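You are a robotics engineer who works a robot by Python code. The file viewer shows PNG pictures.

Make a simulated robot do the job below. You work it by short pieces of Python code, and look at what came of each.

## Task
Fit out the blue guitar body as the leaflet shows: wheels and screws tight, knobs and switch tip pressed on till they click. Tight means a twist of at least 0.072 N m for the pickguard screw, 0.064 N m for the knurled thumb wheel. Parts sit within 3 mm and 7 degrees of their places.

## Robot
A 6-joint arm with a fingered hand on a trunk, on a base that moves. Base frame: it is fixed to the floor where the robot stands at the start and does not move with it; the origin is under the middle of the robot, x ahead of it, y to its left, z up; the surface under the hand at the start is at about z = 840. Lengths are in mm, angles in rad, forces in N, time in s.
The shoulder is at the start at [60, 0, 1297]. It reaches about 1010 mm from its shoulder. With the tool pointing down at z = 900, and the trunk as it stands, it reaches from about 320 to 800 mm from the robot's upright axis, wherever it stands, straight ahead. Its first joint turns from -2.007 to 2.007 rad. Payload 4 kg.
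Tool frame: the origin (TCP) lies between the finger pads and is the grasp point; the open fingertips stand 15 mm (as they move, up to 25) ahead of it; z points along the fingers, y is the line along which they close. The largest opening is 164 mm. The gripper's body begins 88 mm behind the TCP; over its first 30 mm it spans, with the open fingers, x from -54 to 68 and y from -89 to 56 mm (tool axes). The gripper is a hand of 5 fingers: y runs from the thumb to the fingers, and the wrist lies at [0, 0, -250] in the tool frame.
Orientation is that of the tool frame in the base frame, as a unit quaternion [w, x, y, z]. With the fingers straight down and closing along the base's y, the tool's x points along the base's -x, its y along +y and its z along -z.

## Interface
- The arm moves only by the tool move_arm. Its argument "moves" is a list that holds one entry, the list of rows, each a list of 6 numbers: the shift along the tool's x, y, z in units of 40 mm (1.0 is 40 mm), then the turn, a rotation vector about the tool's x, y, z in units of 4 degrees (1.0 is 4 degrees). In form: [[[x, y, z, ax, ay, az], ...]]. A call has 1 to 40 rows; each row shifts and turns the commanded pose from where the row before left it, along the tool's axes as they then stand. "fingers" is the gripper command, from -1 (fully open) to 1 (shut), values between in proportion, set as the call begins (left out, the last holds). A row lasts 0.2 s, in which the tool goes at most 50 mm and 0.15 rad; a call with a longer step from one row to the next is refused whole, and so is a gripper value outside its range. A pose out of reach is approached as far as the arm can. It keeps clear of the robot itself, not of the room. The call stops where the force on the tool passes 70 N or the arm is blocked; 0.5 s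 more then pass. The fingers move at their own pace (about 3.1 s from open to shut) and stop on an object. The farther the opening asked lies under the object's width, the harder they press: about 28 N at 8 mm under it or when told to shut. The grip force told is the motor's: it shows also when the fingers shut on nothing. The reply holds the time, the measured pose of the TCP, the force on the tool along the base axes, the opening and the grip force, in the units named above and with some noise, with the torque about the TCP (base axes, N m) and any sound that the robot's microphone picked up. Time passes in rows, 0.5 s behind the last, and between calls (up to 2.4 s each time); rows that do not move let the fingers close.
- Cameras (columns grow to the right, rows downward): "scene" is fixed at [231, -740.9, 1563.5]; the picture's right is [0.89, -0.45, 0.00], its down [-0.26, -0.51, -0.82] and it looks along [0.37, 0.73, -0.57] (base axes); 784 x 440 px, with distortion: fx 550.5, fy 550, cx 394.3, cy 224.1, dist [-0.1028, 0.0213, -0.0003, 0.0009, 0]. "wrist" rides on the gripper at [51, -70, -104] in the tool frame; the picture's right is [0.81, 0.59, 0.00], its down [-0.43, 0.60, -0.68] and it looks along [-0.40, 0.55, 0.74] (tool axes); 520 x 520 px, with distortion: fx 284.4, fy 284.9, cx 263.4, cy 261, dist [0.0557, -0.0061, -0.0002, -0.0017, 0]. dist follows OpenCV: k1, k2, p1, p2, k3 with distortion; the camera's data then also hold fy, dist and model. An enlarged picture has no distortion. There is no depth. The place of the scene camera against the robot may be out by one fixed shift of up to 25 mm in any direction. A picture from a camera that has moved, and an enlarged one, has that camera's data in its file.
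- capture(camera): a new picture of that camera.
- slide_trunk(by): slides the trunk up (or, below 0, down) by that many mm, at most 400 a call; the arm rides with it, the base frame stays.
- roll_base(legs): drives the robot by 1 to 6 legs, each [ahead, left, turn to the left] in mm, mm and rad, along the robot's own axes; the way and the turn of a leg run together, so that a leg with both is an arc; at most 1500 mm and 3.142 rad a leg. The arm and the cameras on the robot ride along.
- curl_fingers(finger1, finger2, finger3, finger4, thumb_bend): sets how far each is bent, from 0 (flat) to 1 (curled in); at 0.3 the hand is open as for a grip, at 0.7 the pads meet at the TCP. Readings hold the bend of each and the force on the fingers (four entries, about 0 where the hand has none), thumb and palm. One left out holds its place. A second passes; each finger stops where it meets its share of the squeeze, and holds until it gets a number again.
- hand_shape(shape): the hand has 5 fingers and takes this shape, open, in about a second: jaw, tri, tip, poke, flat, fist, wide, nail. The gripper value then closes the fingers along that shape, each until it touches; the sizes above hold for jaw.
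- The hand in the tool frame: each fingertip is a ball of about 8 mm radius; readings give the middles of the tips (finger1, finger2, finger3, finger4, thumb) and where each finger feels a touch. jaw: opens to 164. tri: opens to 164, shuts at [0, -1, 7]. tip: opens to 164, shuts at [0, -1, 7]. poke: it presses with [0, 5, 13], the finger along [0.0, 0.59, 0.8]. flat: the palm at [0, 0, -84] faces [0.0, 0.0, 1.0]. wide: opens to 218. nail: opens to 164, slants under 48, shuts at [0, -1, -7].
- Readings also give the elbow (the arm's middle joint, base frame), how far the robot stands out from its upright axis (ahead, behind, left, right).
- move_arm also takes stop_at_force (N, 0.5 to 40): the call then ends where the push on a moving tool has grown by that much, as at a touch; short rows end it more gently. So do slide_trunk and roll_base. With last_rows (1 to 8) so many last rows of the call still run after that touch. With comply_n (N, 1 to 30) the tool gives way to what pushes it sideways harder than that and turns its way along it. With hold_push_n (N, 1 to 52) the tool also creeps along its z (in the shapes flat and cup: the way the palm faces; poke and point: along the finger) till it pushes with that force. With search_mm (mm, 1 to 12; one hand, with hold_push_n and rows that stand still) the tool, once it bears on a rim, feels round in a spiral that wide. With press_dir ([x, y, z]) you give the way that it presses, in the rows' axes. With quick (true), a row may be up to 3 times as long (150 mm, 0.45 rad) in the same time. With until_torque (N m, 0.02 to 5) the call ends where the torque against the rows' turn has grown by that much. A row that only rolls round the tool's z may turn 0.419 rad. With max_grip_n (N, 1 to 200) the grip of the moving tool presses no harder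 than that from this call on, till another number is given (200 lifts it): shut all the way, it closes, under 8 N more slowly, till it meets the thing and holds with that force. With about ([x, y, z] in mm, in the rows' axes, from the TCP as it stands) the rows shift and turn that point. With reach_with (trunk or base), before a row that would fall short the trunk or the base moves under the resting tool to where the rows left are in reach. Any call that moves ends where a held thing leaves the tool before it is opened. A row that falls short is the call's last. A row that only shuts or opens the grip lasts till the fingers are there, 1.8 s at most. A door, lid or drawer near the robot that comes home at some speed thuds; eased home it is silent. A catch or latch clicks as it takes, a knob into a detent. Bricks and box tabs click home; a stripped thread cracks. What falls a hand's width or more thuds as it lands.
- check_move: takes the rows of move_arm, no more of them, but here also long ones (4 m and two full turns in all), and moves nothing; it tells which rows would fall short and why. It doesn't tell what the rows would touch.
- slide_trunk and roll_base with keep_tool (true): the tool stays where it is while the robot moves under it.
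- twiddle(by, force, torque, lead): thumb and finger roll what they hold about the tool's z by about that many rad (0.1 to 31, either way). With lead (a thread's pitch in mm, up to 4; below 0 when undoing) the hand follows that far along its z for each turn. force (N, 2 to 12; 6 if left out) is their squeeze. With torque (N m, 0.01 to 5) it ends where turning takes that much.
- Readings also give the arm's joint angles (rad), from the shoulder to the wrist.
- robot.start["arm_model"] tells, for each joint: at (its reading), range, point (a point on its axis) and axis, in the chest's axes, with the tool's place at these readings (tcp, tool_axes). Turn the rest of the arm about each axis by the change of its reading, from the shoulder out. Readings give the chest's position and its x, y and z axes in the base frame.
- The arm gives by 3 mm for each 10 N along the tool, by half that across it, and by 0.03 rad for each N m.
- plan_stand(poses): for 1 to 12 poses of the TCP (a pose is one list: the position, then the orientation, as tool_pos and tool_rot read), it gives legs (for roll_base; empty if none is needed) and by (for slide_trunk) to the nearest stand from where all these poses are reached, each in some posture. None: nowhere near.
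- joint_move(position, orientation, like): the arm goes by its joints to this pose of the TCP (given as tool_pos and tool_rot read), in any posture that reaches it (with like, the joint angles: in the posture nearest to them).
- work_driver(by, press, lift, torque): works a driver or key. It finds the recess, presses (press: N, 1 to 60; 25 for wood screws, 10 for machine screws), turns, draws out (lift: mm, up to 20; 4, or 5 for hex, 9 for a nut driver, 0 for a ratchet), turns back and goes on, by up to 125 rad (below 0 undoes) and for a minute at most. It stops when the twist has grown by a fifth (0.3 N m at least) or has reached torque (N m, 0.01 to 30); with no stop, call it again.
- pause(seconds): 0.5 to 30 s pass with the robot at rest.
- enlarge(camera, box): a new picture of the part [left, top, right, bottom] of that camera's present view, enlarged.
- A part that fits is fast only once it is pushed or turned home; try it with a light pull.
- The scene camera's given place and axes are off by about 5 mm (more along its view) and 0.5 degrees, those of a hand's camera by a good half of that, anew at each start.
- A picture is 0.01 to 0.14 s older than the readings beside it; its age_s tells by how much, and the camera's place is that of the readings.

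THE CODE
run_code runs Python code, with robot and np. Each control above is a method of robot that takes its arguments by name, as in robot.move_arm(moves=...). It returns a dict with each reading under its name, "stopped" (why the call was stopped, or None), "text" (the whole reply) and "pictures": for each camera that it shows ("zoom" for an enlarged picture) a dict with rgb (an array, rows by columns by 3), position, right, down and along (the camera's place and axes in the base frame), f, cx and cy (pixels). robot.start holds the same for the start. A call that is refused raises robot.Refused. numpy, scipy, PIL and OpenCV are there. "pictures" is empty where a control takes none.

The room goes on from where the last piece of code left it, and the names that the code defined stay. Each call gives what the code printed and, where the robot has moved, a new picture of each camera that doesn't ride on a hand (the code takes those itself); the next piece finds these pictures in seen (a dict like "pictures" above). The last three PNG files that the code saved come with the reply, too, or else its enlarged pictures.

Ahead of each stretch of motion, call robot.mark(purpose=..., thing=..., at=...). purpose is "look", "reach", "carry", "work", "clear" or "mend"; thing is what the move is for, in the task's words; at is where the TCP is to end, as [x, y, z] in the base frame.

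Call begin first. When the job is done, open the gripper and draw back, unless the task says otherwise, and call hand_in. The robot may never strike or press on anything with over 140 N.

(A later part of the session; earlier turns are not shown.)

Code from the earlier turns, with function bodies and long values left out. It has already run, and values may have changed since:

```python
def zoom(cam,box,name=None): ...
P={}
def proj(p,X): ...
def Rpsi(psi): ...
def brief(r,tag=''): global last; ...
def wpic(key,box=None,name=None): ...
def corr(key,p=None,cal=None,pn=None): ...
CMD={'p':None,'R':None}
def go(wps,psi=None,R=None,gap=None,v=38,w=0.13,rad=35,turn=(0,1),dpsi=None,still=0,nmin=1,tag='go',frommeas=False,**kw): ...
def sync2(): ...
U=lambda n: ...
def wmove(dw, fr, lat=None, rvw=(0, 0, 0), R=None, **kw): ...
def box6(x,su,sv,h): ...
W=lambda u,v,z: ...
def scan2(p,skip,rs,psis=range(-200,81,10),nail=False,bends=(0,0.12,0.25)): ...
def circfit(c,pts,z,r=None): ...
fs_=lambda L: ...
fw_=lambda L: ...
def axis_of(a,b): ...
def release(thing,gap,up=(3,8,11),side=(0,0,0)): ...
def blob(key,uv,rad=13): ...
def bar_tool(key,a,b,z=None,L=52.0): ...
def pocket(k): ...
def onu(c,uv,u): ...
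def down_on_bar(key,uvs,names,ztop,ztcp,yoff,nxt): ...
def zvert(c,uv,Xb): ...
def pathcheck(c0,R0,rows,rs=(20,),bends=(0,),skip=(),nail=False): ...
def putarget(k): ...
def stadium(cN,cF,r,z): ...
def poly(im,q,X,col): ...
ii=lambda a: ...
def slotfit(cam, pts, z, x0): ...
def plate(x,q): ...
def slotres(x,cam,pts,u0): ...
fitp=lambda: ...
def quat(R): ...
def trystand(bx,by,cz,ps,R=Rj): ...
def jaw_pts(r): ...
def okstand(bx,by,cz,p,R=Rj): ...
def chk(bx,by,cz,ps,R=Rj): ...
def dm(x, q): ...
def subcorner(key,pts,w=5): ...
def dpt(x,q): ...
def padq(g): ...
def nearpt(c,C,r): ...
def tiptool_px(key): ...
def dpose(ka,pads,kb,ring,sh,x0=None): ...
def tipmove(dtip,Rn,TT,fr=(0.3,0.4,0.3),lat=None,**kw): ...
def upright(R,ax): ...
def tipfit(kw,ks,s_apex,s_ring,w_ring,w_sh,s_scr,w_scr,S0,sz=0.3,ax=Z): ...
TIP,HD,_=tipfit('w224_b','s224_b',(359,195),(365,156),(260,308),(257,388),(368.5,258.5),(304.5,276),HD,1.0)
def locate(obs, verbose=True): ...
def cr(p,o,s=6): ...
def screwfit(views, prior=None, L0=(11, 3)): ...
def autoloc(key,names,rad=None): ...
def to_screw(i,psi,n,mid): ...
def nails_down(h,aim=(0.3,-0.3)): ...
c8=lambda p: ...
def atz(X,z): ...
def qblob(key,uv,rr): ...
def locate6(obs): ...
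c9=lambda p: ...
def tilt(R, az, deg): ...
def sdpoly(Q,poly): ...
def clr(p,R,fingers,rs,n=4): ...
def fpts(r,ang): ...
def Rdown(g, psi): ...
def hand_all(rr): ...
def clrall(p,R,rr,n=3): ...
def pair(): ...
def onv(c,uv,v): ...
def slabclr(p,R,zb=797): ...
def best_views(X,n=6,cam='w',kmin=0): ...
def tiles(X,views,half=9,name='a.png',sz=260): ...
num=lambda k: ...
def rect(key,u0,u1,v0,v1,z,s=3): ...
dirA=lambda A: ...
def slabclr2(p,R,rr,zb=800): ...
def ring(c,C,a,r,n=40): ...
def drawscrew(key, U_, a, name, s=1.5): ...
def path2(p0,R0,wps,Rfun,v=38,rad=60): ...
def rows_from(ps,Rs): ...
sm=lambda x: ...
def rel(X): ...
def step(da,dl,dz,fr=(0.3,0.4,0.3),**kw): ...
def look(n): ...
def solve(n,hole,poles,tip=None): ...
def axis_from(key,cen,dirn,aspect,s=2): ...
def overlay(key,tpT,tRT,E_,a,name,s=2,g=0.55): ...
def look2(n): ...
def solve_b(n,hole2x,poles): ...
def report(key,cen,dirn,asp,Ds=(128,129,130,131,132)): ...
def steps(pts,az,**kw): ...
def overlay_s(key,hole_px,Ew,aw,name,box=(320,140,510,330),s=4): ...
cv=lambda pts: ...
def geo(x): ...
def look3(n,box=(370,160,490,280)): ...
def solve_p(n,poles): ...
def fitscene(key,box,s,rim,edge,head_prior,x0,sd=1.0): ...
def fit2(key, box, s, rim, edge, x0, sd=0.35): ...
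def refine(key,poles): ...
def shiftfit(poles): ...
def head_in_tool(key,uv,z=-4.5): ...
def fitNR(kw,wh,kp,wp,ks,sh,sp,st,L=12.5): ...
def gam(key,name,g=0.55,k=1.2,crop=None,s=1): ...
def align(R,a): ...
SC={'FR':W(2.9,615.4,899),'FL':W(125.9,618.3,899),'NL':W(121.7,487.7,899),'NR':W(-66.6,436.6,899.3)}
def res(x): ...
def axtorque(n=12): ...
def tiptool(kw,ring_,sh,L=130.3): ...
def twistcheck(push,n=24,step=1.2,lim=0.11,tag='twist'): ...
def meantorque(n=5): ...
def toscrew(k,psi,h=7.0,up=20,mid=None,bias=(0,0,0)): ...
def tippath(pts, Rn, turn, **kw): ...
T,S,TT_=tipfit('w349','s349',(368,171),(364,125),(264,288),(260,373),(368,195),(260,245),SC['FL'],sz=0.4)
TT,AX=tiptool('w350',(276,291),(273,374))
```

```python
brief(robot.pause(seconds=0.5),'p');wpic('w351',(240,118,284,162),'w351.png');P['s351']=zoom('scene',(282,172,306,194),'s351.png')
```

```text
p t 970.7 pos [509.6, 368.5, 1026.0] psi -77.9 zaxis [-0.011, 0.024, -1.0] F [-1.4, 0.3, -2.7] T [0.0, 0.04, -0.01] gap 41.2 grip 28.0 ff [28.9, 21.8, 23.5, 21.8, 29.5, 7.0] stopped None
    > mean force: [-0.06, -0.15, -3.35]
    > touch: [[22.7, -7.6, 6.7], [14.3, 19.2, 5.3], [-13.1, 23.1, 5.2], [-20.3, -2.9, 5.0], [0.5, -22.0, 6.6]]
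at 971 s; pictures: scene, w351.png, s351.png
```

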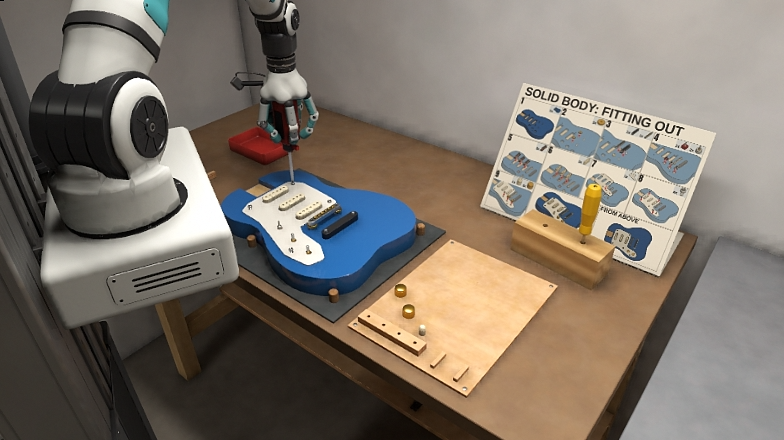

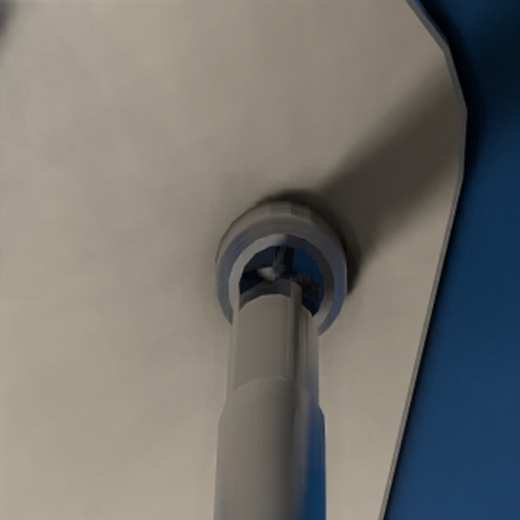

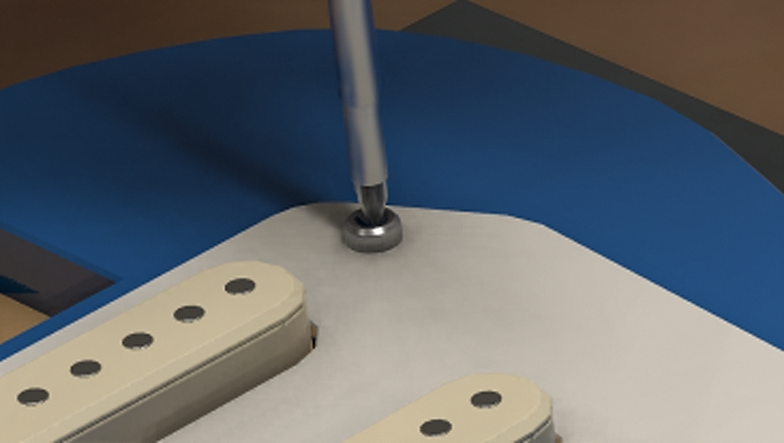

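```python
r=twistcheck(3.2,n=14,step=0.6,lim=0.08)
meantorque(3)
wpic('w352',(240,118,284,162),'w352.png');P['s352']=zoom('scene',(282,172,306,194),'s352.png')
```

```text
twist t 973.5 pos [511.0, 369.9, 1023.9] psi -81.9 zaxis [-0.019, 0.024, -1.0] F [0.1, -0.1, -1.4] T [0.0, 0.08, 0.17] gap 41.2 grip 28.3 ff [29.3, 21.7, 22.9, 21.9, 30.2, 7.3] stopped stopped in row 13: the torque grew by the amount asked; the commanded pose is now the measured one
    > touch: [[22.1, -7.8, 5.9], [13.7, 18.9, 5.4], [-12.8, 22.6, 4.6], [-19.1, -2.9, 5.0], [1.2, -21.4, 6.2]]
    > joints allow a turn about the tool's z of: [2.094, -3.665]
    > stopped in row 13: the torque grew by the amount asked; the commanded pose is now the measured one
F [-0.42  0.18 -2.1 ] T [0.02 0.06 0.15] Tz each [0.16, 0.17, 0.11] about axis -0.144
at 975 s; pictures: scene, w352.png, s352.png
```

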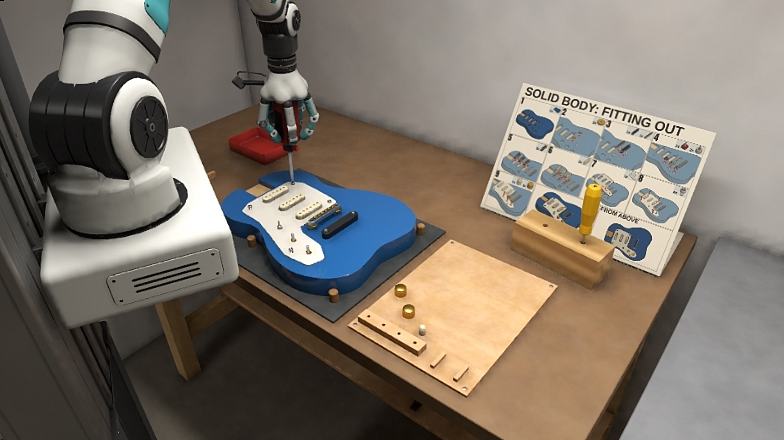

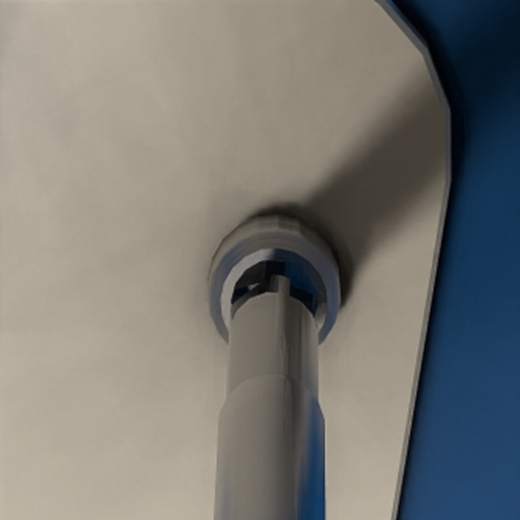

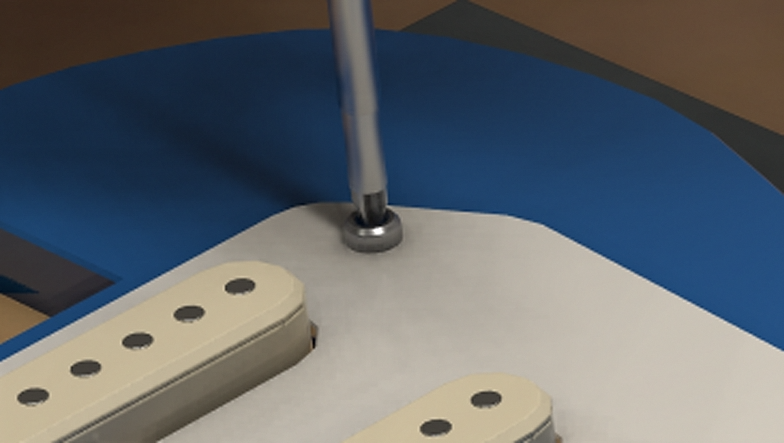

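```python
TT=np.array([2.4,0.2,130.6])
def toscrew(k,psi,h=7.0,up=20,mid=None,bias=(0,0,0)):
    c0,R0=sync2();Rn=Rpsi(psi);tgt=SC[k]+[0,0,h+1.0]-Rn@TT+bias
    robot.mark(purpose='carry',thing='red electric screwdriver',at=[float(a) for a in tgt])
    zt=max(c0[2]+up,tgt[2]+10)
    wps=[np.r_[c0[:2],zt]]+([] if mid is None else [np.r_[mid[:2],zt]])+[np.r_[tgt[:2],zt],tgt]
    return go(wps,R=Rn,rad=12,turn=(0.15,0.85),v=22,still=2,tag='to '+k)
r=toscrew('NL',-72,up=24)
wpic('w353',(240,118,284,162),'w353.png');P['s353']=zoom('scene',(236,194,262,216),'s353.png')
P['s353r']=zoom('scene',(282,172,306,194),'s353r.png')
```

```text
to NL t 977.5 pos [388.3, 313.3, 1039.2] psi -72.3 zaxis [-0.002, 0.004, -1.0] F [-0.3, -0.2, -3.7] T [-0.02, 0.0, 0.04] gap 41.0 grip 27.8 ff [28.8, 22.0, 22.7, 22.5, 29.2, 6.0] stopped None
    > mean force: [0.0, 0.02, -3.62]
    > touch: [[21.7, -8.0, 5.3], [13.7, 19.2, 5.4], [-12.6, 22.8, 5.3], [-19.8, -2.5, 5.6], [1.4, -22.7, 6.4]]
    > joints allow a turn about the tool's z of: [2.094, -3.665]
    err [-2.27 -1.45  1.6 ]
at 978 s; pictures: scene, w353.png, s353.png, s353r.png
```

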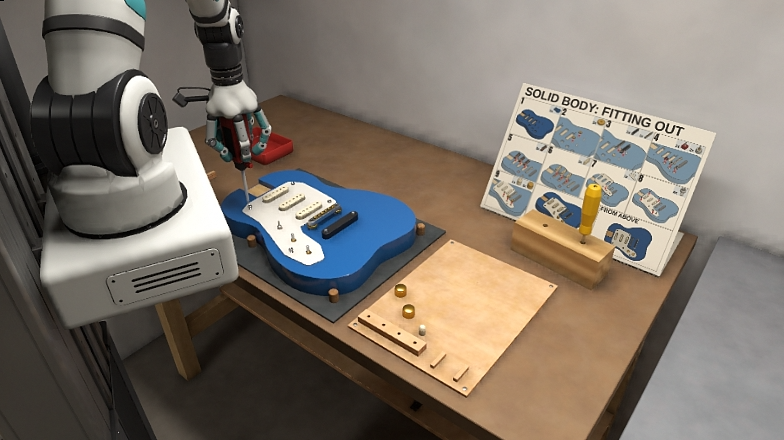

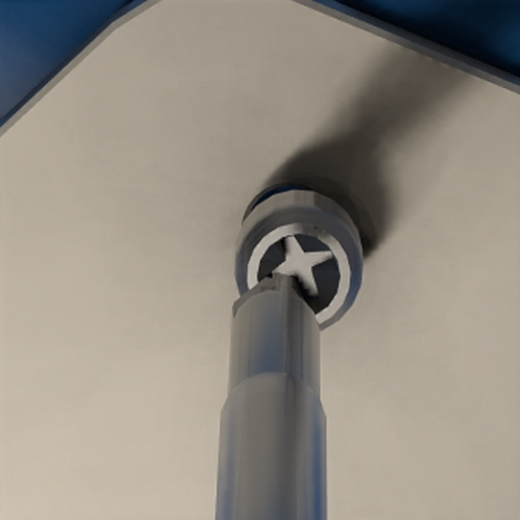

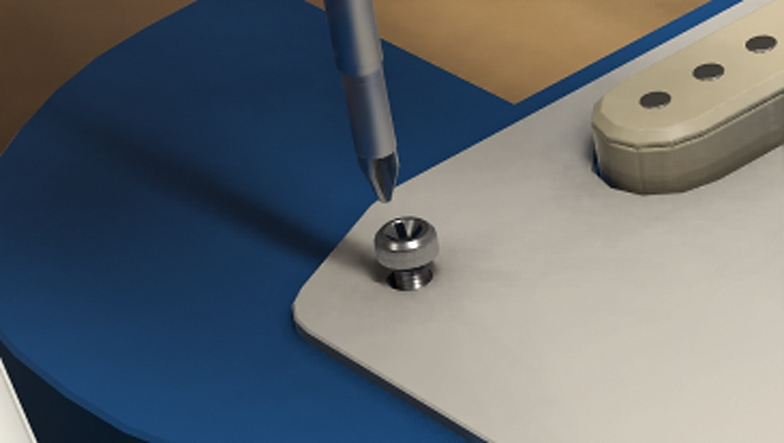

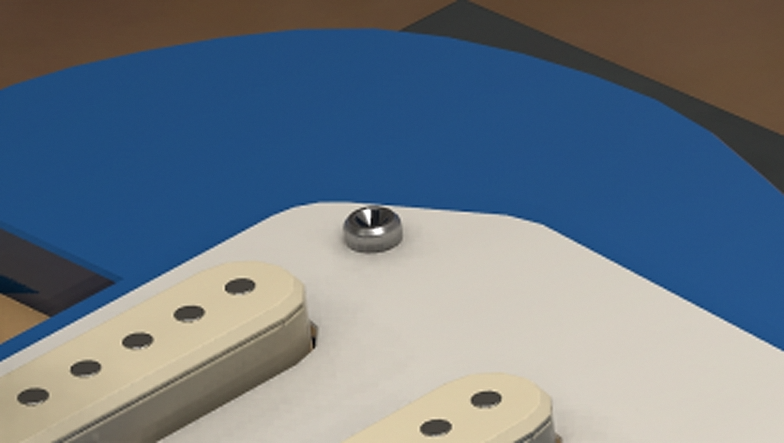

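```python
T,S,TT_=tipfit('w353','s353',(385,202),(378,155),(276,288),(273,372),(404,228),(298,273),SC['NL'],sz=0.4)
print(S-T)
c0,R0=sync2()
robot.mark(purpose='work',thing='pickguard screw',at=[float(a) for a in c0+(S-T)+[0,0,-7]])
r=wmove(np.r_[(S-T)[:2]*0.9,0],fr=(0.6,0.4),post=[[0.]*6]*2)
wpic('w354',(240,118,284,162),'w354.png');P['s354']=zoom('scene',(236,194,262,216),'s354.png')
```

```text
tip [121.98 485.29 904.87] aim [122.02 487.53 899.07] aim-tip [ 0.04  2.25 -5.79] tip in tool [  2.81   0.34 130.02] res 1.096076974926575 shift [-0.02  0.14 -0.22]
[ 2.02  0.99 -5.79]
w t 978.4 pos [391.3, 314.2, 1038.2] psi -72.3 zaxis [-0.002, 0.004, -1.0] F [-0.6, -1.1, -3.2] T [-0.01, -0.01, -0.03] gap 41.0 grip 27.8 ff [28.5, 21.8, 22.7, 22.3, 29.1, 6.0] stopped None
    > mean force: [0.02, -0.02, -3.5]
    > touch: [[22.0, -7.4, 6.5], [12.7, 19.0, 5.6], [-13.2, 22.5, 5.2], [-20.3, -3.2, 5.7], [0.8, -21.2, 5.4]]
    > joints allow a turn about the tool's z of: [2.094, -3.665]
at 978 s; pictures: scene, w354.png, s354.png
```

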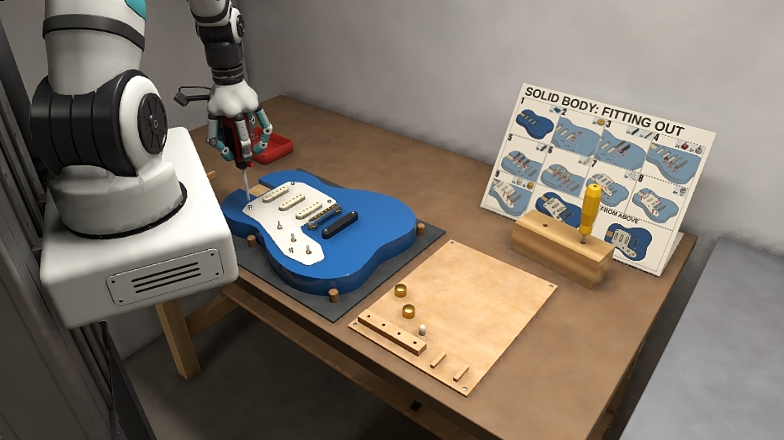

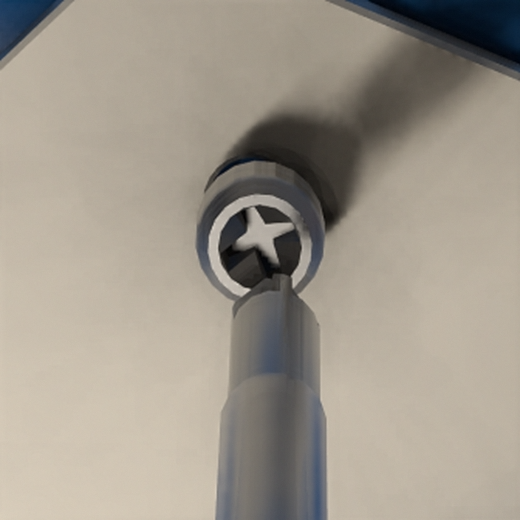

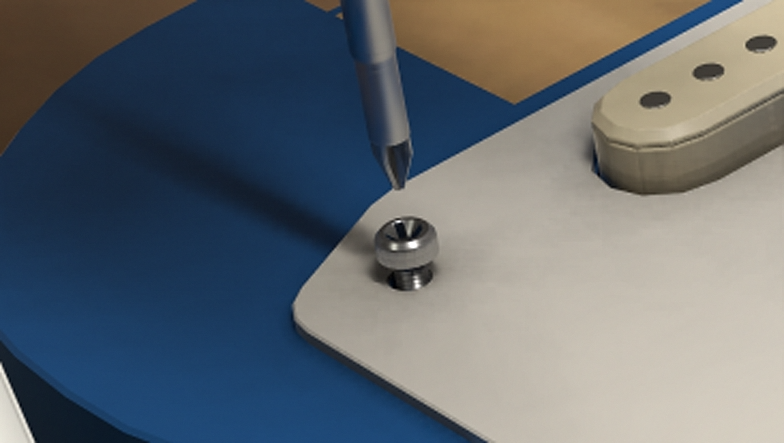

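```python
T,S,TT_=tipfit('w354','s354',(399,190),(393,143),(276,289),(273,373),(404,228),(259,243),SC['NL'],sz=0.4)
print(S-T)
r=wmove(np.r_[(S-T)[:2]*0.7,-1],fr=(0.6,0.4),post=[[0.]*6]*2)
wpic('w355',(240,118,284,162),'w355.png');P['s355']=zoom('scene',(236,194,262,216),'s355.png')
```

```text
tip [122.29 488.34 905.33] aim [121.76 487.29 899.23] aim-tip [-0.52 -1.05 -6.1 ] tip in tool [  2.41   0.84 131.57] res 1.4779709419226492 shift [ 0.07  0.62 -0.42]
[-0.73 -0.92 -6.1 ]
w t 979.3 pos [391.5, 313.6, 1037.4] psi -72.3 zaxis [-0.002, 0.004, -1.0] F [-0.7, 0.1, -2.7] T [-0.01, 0.03, -0.03] gap 41.0 grip 28.9 ff [28.6, 21.9, 22.6, 22.3, 29.2, 6.0] stopped None
    > mean force: [0.45, -0.12, -3.34]
    > touch: [[22.3, -8.0, 6.2], [13.5, 18.9, 4.9], [-13.2, 23.0, 5.6], [-19.7, -2.6, 5.1], [1.8, -22.2, 5.8]]
    > joints allow a turn about the tool's z of: [2.094, -3.665]
at 979 s; pictures: scene, w355.png, s355.png
```

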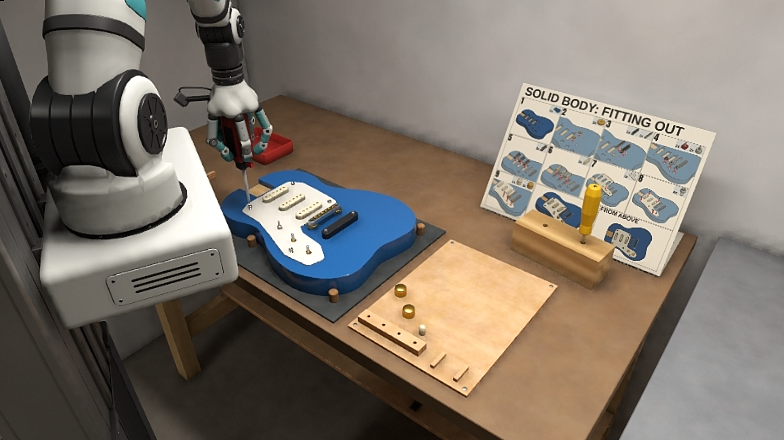

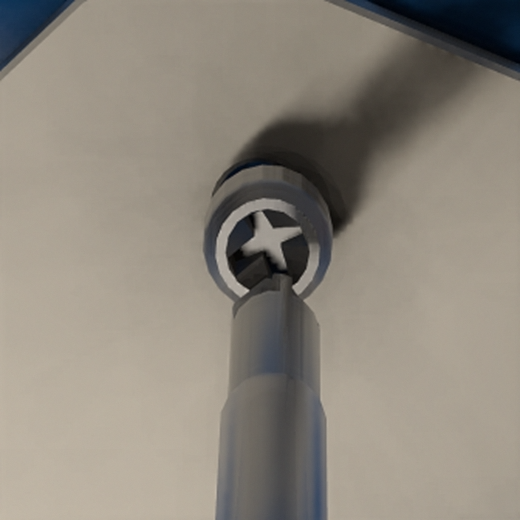

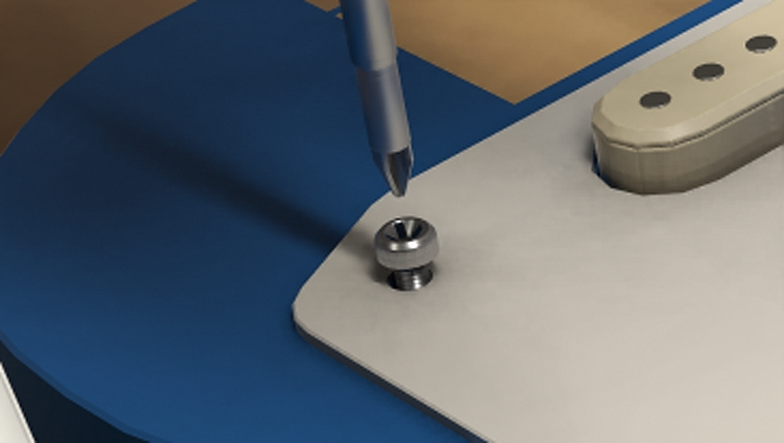

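```python
T,S,TT_=tipfit('w355','s355',(399,197),(393,150),(276,289),(273,373),(404,228),(267,247),SC['NL'],sz=0.4)
print(S-T)
if np.linalg.norm((S-T)[:2])<0.85:
    r=brief(robot.work_driver(by=60,press=10,lift=6,torque=0.12),'drive NL');CMD['p']=None
    wpic('w356',(240,118,284,162),'w356.png');P['s356']=zoom('scene',(236,194,262,216),'s356.png')
```

```text
tip [121.96 487.94 904.47] aim [121.83 487.28 899.19] aim-tip [-0.13 -0.66 -5.28] tip in tool [  2.27   1.04 132.3 ] res 1.6891274273598356 shift [-1.14  0.38 -0.86]
[-0.54 -0.4  -5.28]
drive NL t 1004.1 pos [395.2, 321.1, 1025.4] psi -71.6 zaxis [-0.025, -0.051, -0.998] F [-0.2, 0.8, -3.8] T [0.02, 0.05, -0.03] gap 41.2 grip 28.1 ff [28.3, 22.8, 23.9, 23.1, 30.2, 6.5] stopped the twist has grown
    > touch: [[23.4, -8.3, 7.2], [12.3, 18.3, 4.7], [-12.2, 21.8, 4.0], [-19.8, -2.6, 3.9], [1.1, -21.5, 6.2]]
    > heard: click
    > turned: 0.0
    > stopped: the twist has grown
at 1004 s; pictures: scene, w356.png, s356.png
```

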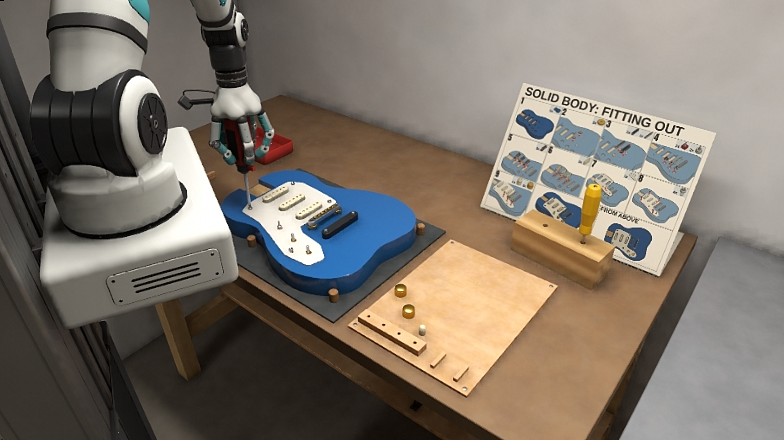

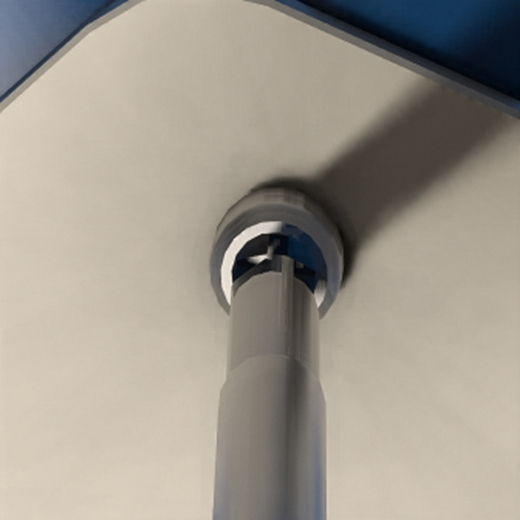

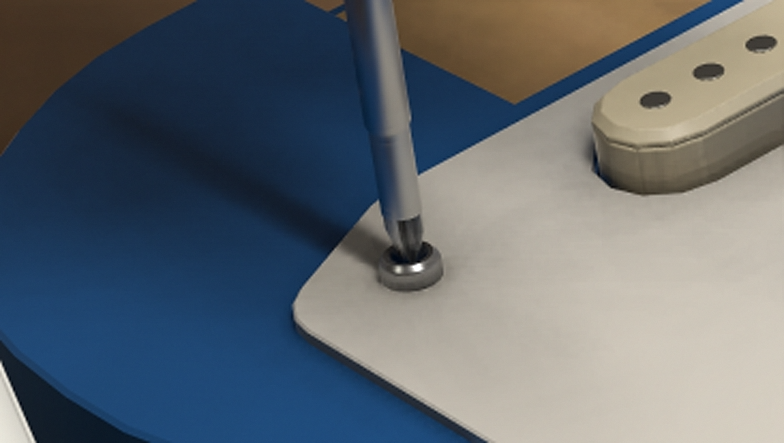

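```python
TT,AX=tiptool('w356',(276,272),(272,353));print(TT,AX)
r=toscrew('NR',-80,up=26,h=7.5)
wpic('w357',(240,118,284,162),'w357.png');P['s357']=zoom('scene',(282,236,304,256),'s357.png')
P['s357r']=zoom('scene',(236,194,262,216),'s357r.png')
```

```text
[  3.71  -0.66 130.3 ] [ 0.02 -0.01  1.  ]
to NR t 1007.2 pos [424.9, 120.1, 1039.6] psi -79.9 zaxis [-0.002, 0.001, -1.0] F [-0.2, -0.4, -3.4] T [0.01, -0.01, 0.0] gap 41.2 grip 27.9 ff [27.9, 22.2, 23.9, 23.2, 29.8, 6.1] stopped None
    > mean force: [-0.03, 0.35, -3.4]
    > touch: [[22.1, -7.5, 7.3], [13.4, 17.8, 5.4], [-13.6, 22.0, 5.2], [-18.9, -1.7, 3.7], [0.7, -21.8, 5.9]]
    > joints allow a turn about the tool's z of: [2.443, -3.491]
    err [-0.01 -1.25  1.5 ]
at 1007 s; pictures: scene, w357.png, s357.png, s357r.png
```

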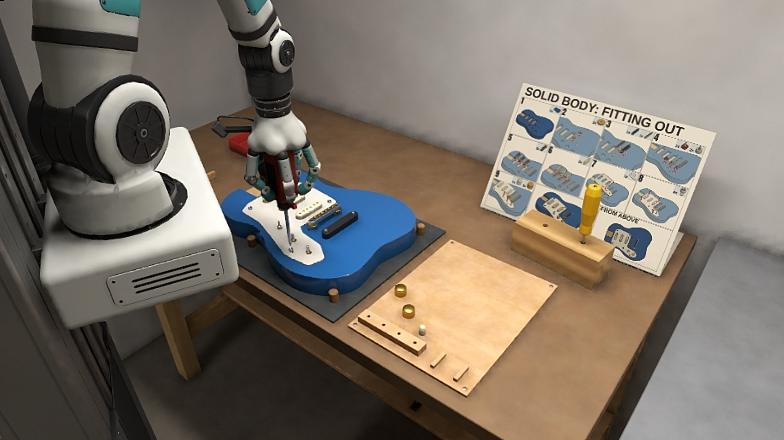

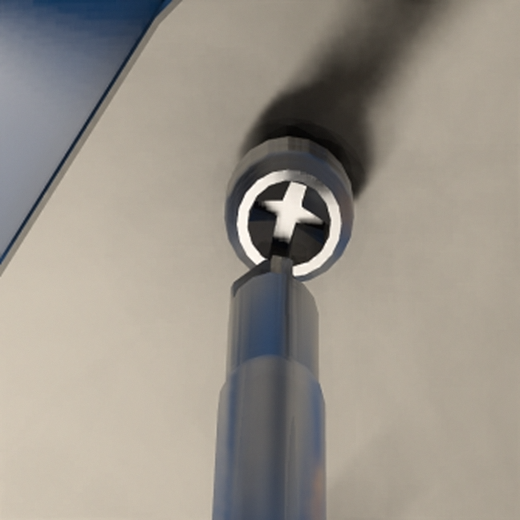

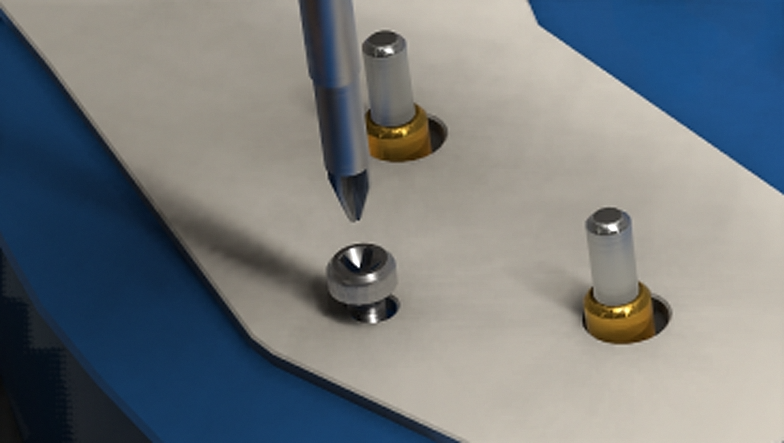

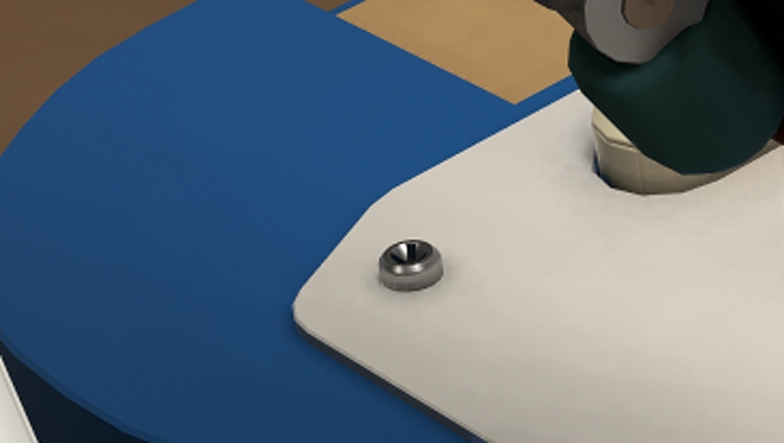

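```python
T,S,TT_=tipfit('w357','s357',(356,222),(348,174),(274,273),(272,355),(361,258),(289,223),SC['NR'],sz=0.4)
print(S-T,proj(corr('s357'),W(-66.5,436.8,899.3)),proj(corr('s357'),W(-66.5,436.8,891.3)))
```

```text
tip [-67.65 435.83 906.36] aim [-66.69 436.37 899.4 ] aim-tip [ 0.96  0.54 -6.95] tip in tool [  2.89   0.08 131.98] res 1.305351766923195 shift [-0.77  0.2  -0.62]
[ 0.08  1.1  -6.95] [361.47 257.28] [368.28 305.63]
at 1007 s; pictures: none, as the robot has not moved
```

```python
c0,R0=sync2()
robot.mark(purpose='work',thing='pickguard screw',at=[float(a) for a in c0+(S-T)+[0,0,-7]])
r=wmove(np.r_[(S-T)[:2]*0.75,-2],fr=(0.6,0.4),post=[[0.]*6]*2)
wpic('w358',(240,118,284,162),'w358.png');P['s358']=zoom('scene',(282,236,304,256),'s358.png')
```

```text
w t 1008.1 pos [426.5, 122.0, 1037.3] psi -79.9 zaxis [-0.002, 0.001, -1.0] F [-0.7, -0.3, -3.1] T [-0.02, 0.02, 0.0] gap 41.2 grip 28.3 ff [28.6, 22.8, 23.2, 22.3, 30.3, 6.1] stopped None
    > mean force: [0.18, 0.1, -2.75]
    > touch: [[21.8, -9.3, 7.5], [13.1, 18.4, 4.6], [-11.9, 21.9, 4.8], [-19.6, -2.5, 4.0], [1.1, -22.2, 6.2]]
    > joints allow a turn about the tool's z of: [2.443, -3.491]
at 1008 s; pictures: scene, w358.png, s358.png
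```

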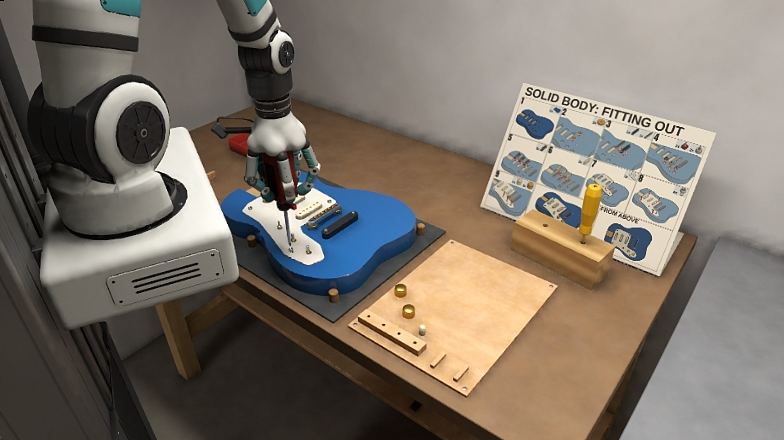

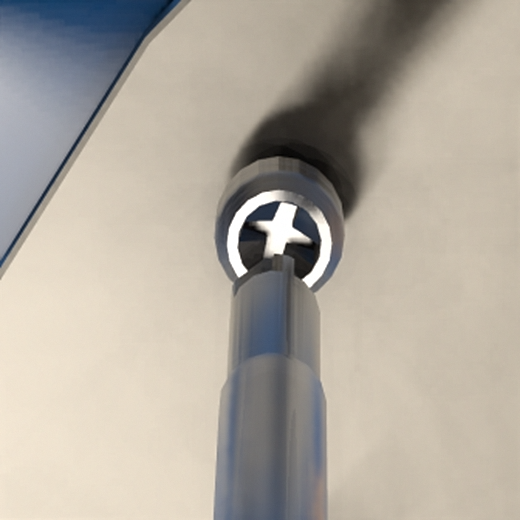

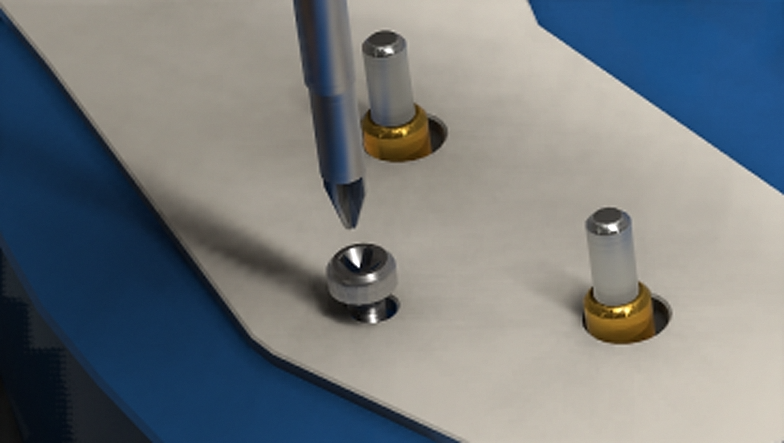

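```python
T,S,TT_=tipfit('w358','s358',(351,229),(343,181),(275,271),(273,353),(361,258),(280,244),SC['NR'],sz=0.4)
print(S-T)
if np.linalg.norm((S-T)[:2])<0.85:
    r=brief(robot.work_driver(by=60,press=10,lift=6,torque=0.12),'drive NR');CMD['p']=None
    wpic('w359',(240,118,284,162),'w359.png');P['s359']=zoom('scene',(282,236,304,256),'s359.png')
```

```text
tip [-66.31 435.87 904.55] aim [-66.55 436.53 899.29] aim-tip [-0.24  0.65 -5.26] tip in tool [  3.53  -0.69 129.67] res 1.1063264542967772 shift [-0.17 -0.1  -0.1 ]
[ 0.69  0.06 -5.26]
drive NR t 1034.1 pos [423.5, 126.3, 1026.2] psi -79.7 zaxis [0.011, -0.033, -0.999] F [0.9, 0.3, -3.8] T [-0.04, -0.02, 0.02] gap 41.3 grip 28.1 ff [29.5, 22.3, 24.2, 23.0, 29.9, 6.8] stopped the bit climbs out: the screw is home, or wants a harder push
    > touch: [[23.5, -8.2, 6.3], [11.9, 18.1, 3.8], [-11.7, 22.2, 4.2], [-19.4, -1.7, 4.2], [0.8, -22.6, 5.4]]
    > turned: 0.0
    > stopped: the bit climbs out: the screw is home, or wants a harder push
at 1034 s; pictures: scene, w359.png, s359.png
```

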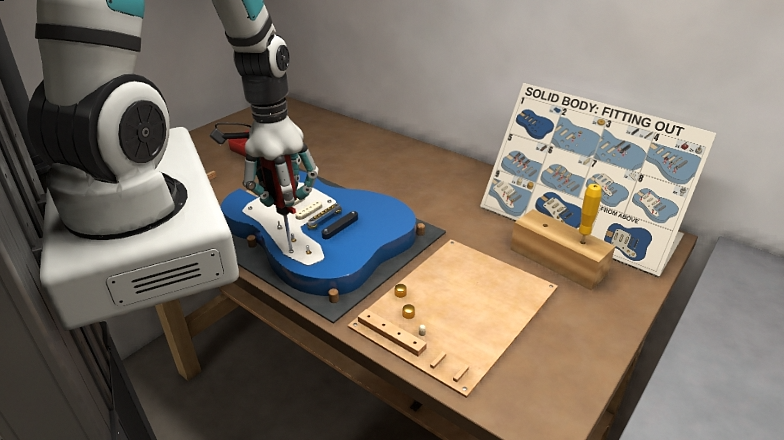

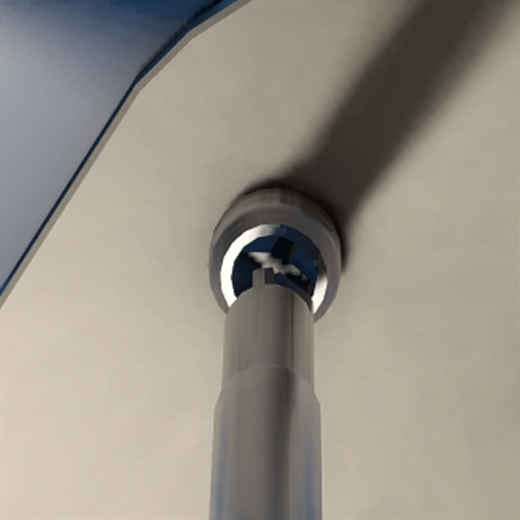

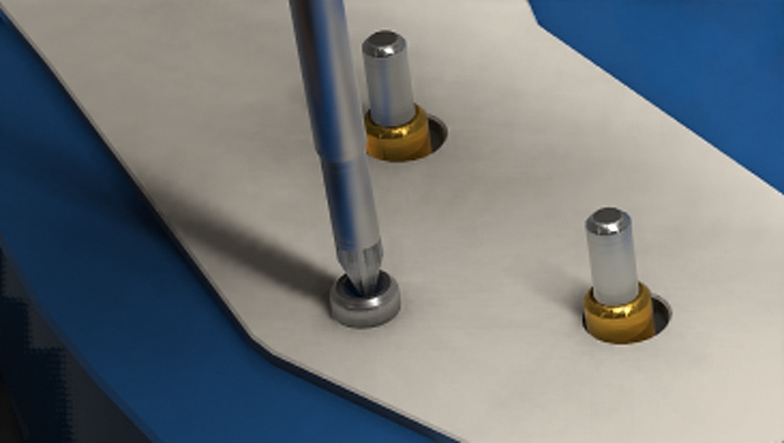

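```python
TT,AX=tiptool('w359',(269,284),(267,365));print(TT,AX)
def rw(dz,deg): return [float(a) for a in np.r_[AX*dz/40,AX*deg/4]]
rows=[rw(0.7,3),rw(0.6,6),rw(0.5,7),rw(0.5,5),rw(0.5,3),rw(0.5,2),rw(0.3,1.2)]+[rw(0,0.8)]*22
CMD['p']=None
r=brief(robot.move_arm(moves=[rows],about=[float(a) for a in TT],until_torque=0.08),'twist')
meantorque(3)
wpic('w360',(240,118,284,162),'w360.png');P['s360']=zoom('scene',(282,236,304,256),'s360.png')
```

```text
[  2.88  -0.25 130.3 ] [ 0.01 -0.01  1.  ]
twist t 1038.8 pos [423.4, 127.7, 1023.5] psi -116.7 zaxis [0.002, -0.041, -0.999] F [0.7, 0.3, -4.2] T [-0.04, -0.03, 0.15] gap 41.3 grip 27.6 ff [29.7, 22.6, 23.2, 22.0, 30.7, 6.5] stopped stopped in row 22: the torque grew by the amount asked; the commanded pose is now the measured one
    > touch: [[23.1, -8.2, 7.0], [11.6, 17.6, 4.6], [-12.3, 22.0, 4.8], [-19.2, -1.9, 4.2], [1.4, -23.2, 5.5]]
    > joints allow a turn about the tool's z of: [1.571, -4.189]
    > stopped in row 22: the torque grew by the amount asked; the commanded pose is now the measured one
F [ 0.22 -0.28 -3.28] T [-0.05  0.05  0.25] Tz each [0.15, 0.57, 0.02] about axis -0.248
at 1040 s; pictures: scene, w360.png, s360.png
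```

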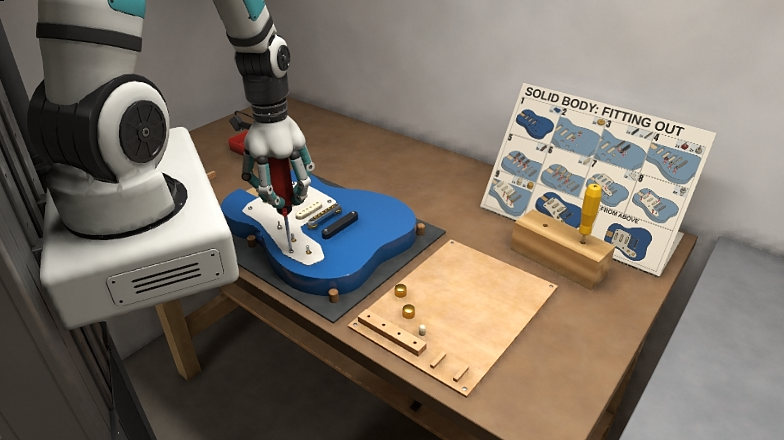

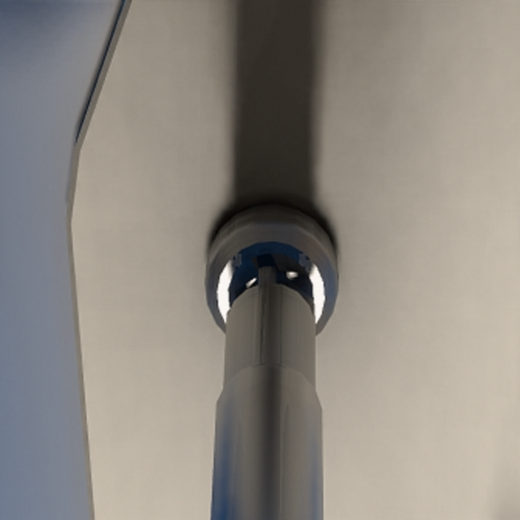

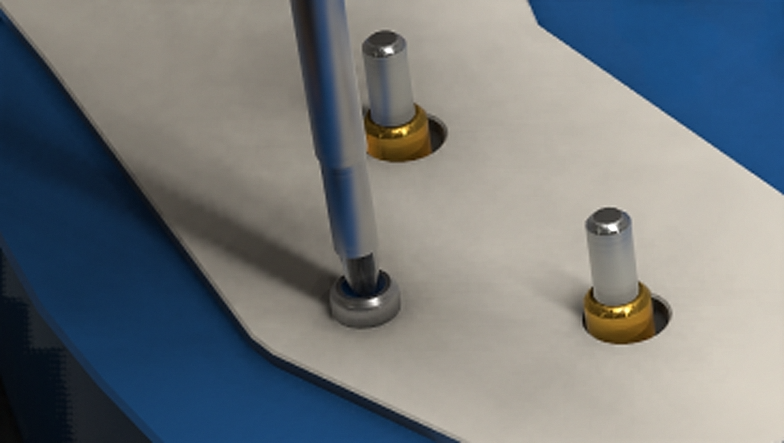

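```python
def meantorque(n=5):
    Fs=[];Ts=[]
    for i in range(n):
        r=robot.pause(seconds=0.5);Fs.append(r.get('mean force',r['wrist_force']));Ts.append(r['wrist_torque'])
        if 'heard' in r['text']: print([l for l in r['text'].split('\n') if 'heard' in l])
    F=np.mean(Fs,0);T=np.mean(Ts,0);print('F',F,'T',T,'Tz each',[t[2] for t in Ts]);return F,T
r=twistcheck(1.8,n=20,step=0.6,lim=0.06)
wpic('w361',(240,118,284,162),'w361.png');P['s361']=zoom('scene',(282,236,304,256),'s361.png')
```

```text
twist t 1042.2 pos [423.8, 128.1, 1023.5] psi -118.3 zaxis [0.001, -0.044, -0.999] F [0.6, 0.1, -3.3] T [-0.02, -0.02, 0.14] gap 41.2 grip 28.1 ff [29.6, 22.6, 22.9, 22.0, 30.1, 6.4] stopped stopped in row 7: the torque grew by the amount asked; the commanded pose is now the measured one
    > touch: [[23.1, -8.0, 7.3], [12.2, 18.0, 5.4], [-11.9, 22.4, 3.2], [-18.5, -2.6, 4.3], [0.9, -23.3, 6.4]]
    > joints allow a turn about the tool's z of: [1.571, -4.363]
    > stopped in row 7: the torque grew by the amount asked; the commanded pose is now the measured one
at 1042 s; pictures: scene, w361.png, s361.png
```

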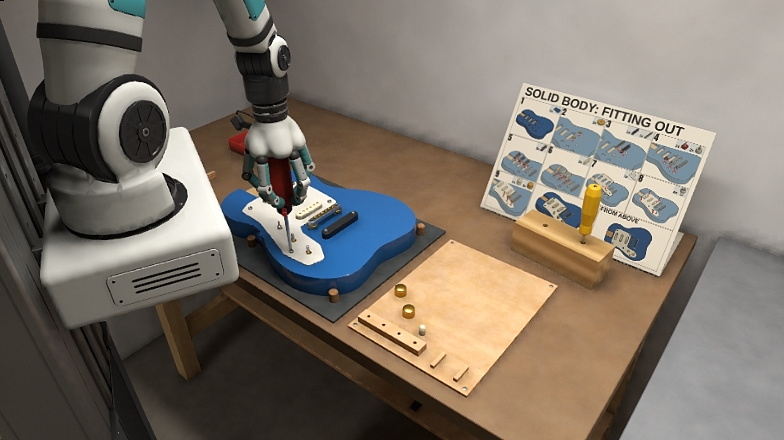

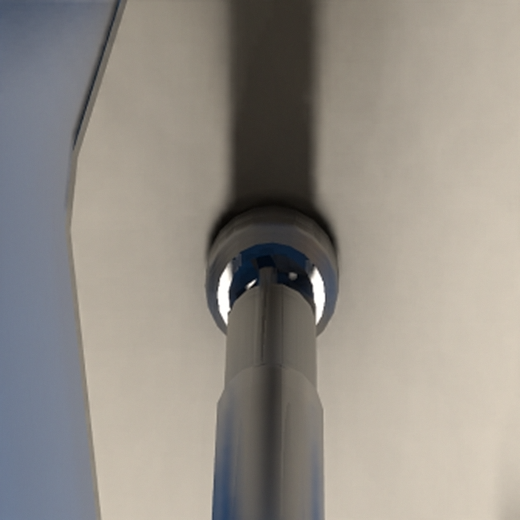

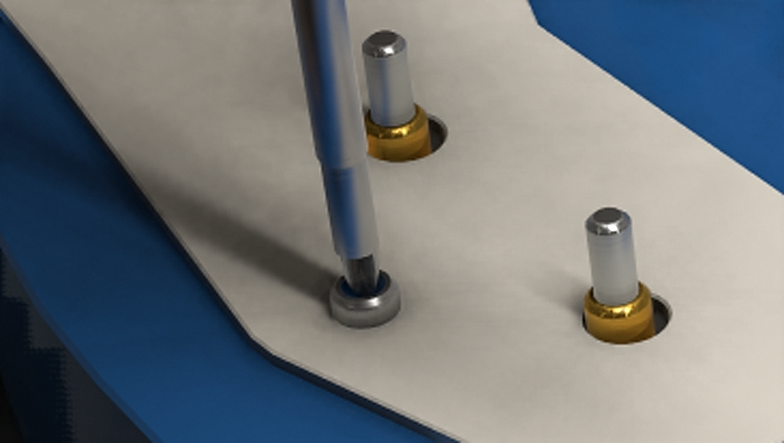

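```python
c0,R0=sync2();Rn=upright(Rpsi(-161),AX);tgt=HD+[0,0,13]-Rn@TT
robot.mark(purpose='carry',thing='red electric screwdriver',at=[float(a) for a in tgt-[0,0,76]])
r=go([c0+[0,0,50],np.r_[(c0+(tgt-c0)*0.5)[:2],1085],np.r_[tgt[:2],tgt[2]+22],tgt],R=Rn,rad=25,turn=(0.08,0.8),v=36,still=2,tag='to block')
wpic('w362',(240,118,284,162),'w362.png');P['s362']=zoom('scene',(533,210,559,232),'s362.png')
P['s362g']=zoom('scene',(235,175,365,275),'s362g.png')
```

```text
to block t 1047.3 pos [906.3, -47.1, 1052.4] psi -161.2 zaxis [-0.015, -0.009, -1.0] F [0.2, 0.0, -3.4] T [0.01, 0.01, -0.02] gap 41.2 grip 27.6 ff [29.1, 22.0, 21.3, 21.3, 29.8, 5.4] stopped None
    > mean force: [-0.29, -0.03, -3.37]
    > touch: [[22.7, -7.8, 7.1], [12.1, 17.5, 3.5], [-12.4, 20.7, 4.4], [-18.4, -2.4, 4.0], [0.3, -23.1, 5.9]]
    > joints allow a turn about the tool's z of: [1.571, -4.189]
    err [ 0.43 -1.9   0.51]
at 1047 s; pictures: scene, w362.png, s362.png, s362g.png
```

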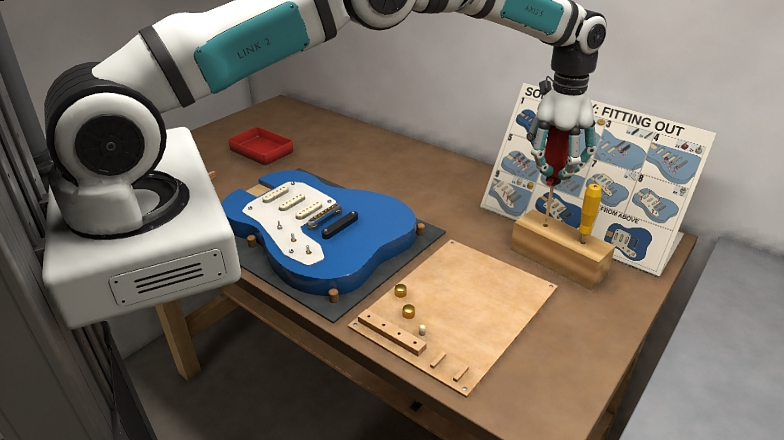

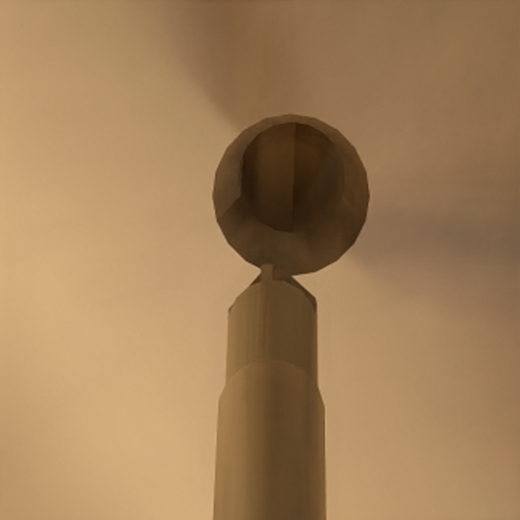

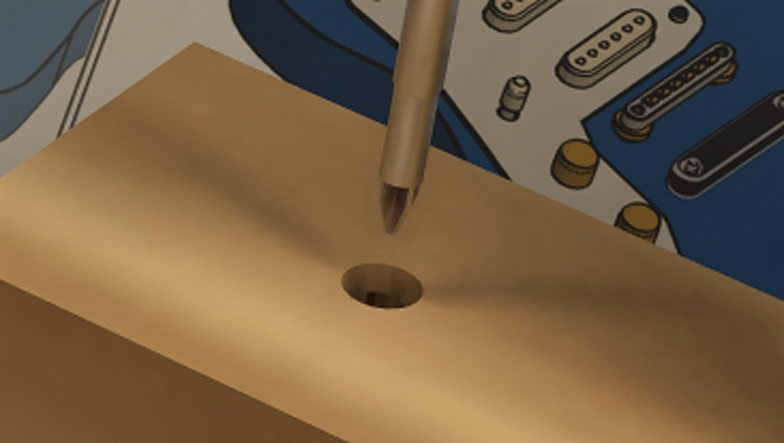

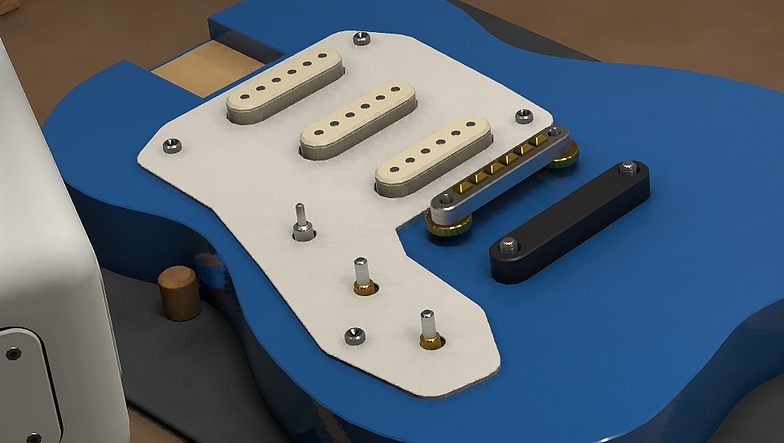

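```python
T,S,TT_=tipfit('w362','s362',(391,234),(400,187),(272,280),(270,361),(382,286),(291,195),HD,sz=0.4)
print(S-T)
if np.linalg.norm((S-T)[:2])<3:
    dz=-(T[2]-S[2])-64.5
    r=wmove(np.r_[(S-T)[:2],dz],fr=(0.04,0.06,0.08,0.1,0.13,0.15,0.15,0.13,0.08,0.04,0.02,0.02),lat=(0.6,0.4),stop_at_force=6,tag='insert')
    wpic('w363',None,'w363.png');P['s363']=zoom('scene',(505,140,625,260),'s363.png')
```

```text
tip [-426.47  800.67  918.15] aim [-426.1   802.41  908.51] aim-tip [ 0.36  1.74 -9.63] tip in tool [  2.66   0.34 132.58] res 2.2280931574082388 shift [0.4  0.1  0.84]
[ 1.42  1.07 -9.63]
insert t 1051.0 pos [908.1, -47.1, 978.4] psi -161.2 zaxis [-0.018, -0.013, -1.0] F [-1.7, -0.6, -2.3] T [-0.12, 0.08, 0.01] gap 41.2 grip 27.8 ff [29.8, 22.7, 21.2, 21.8, 30.5, 5.6] stopped None
    > touch: [[23.1, -8.7, 7.1], [12.2, 17.3, 4.0], [-12.1, 21.7, 4.5], [-17.6, -2.4, 3.9], [1.3, -22.5, 5.3]]
    > joints allow a turn about the tool's z of: [1.571, -4.189]
at 1051 s; pictures: scene, w363.png, s363.png
```

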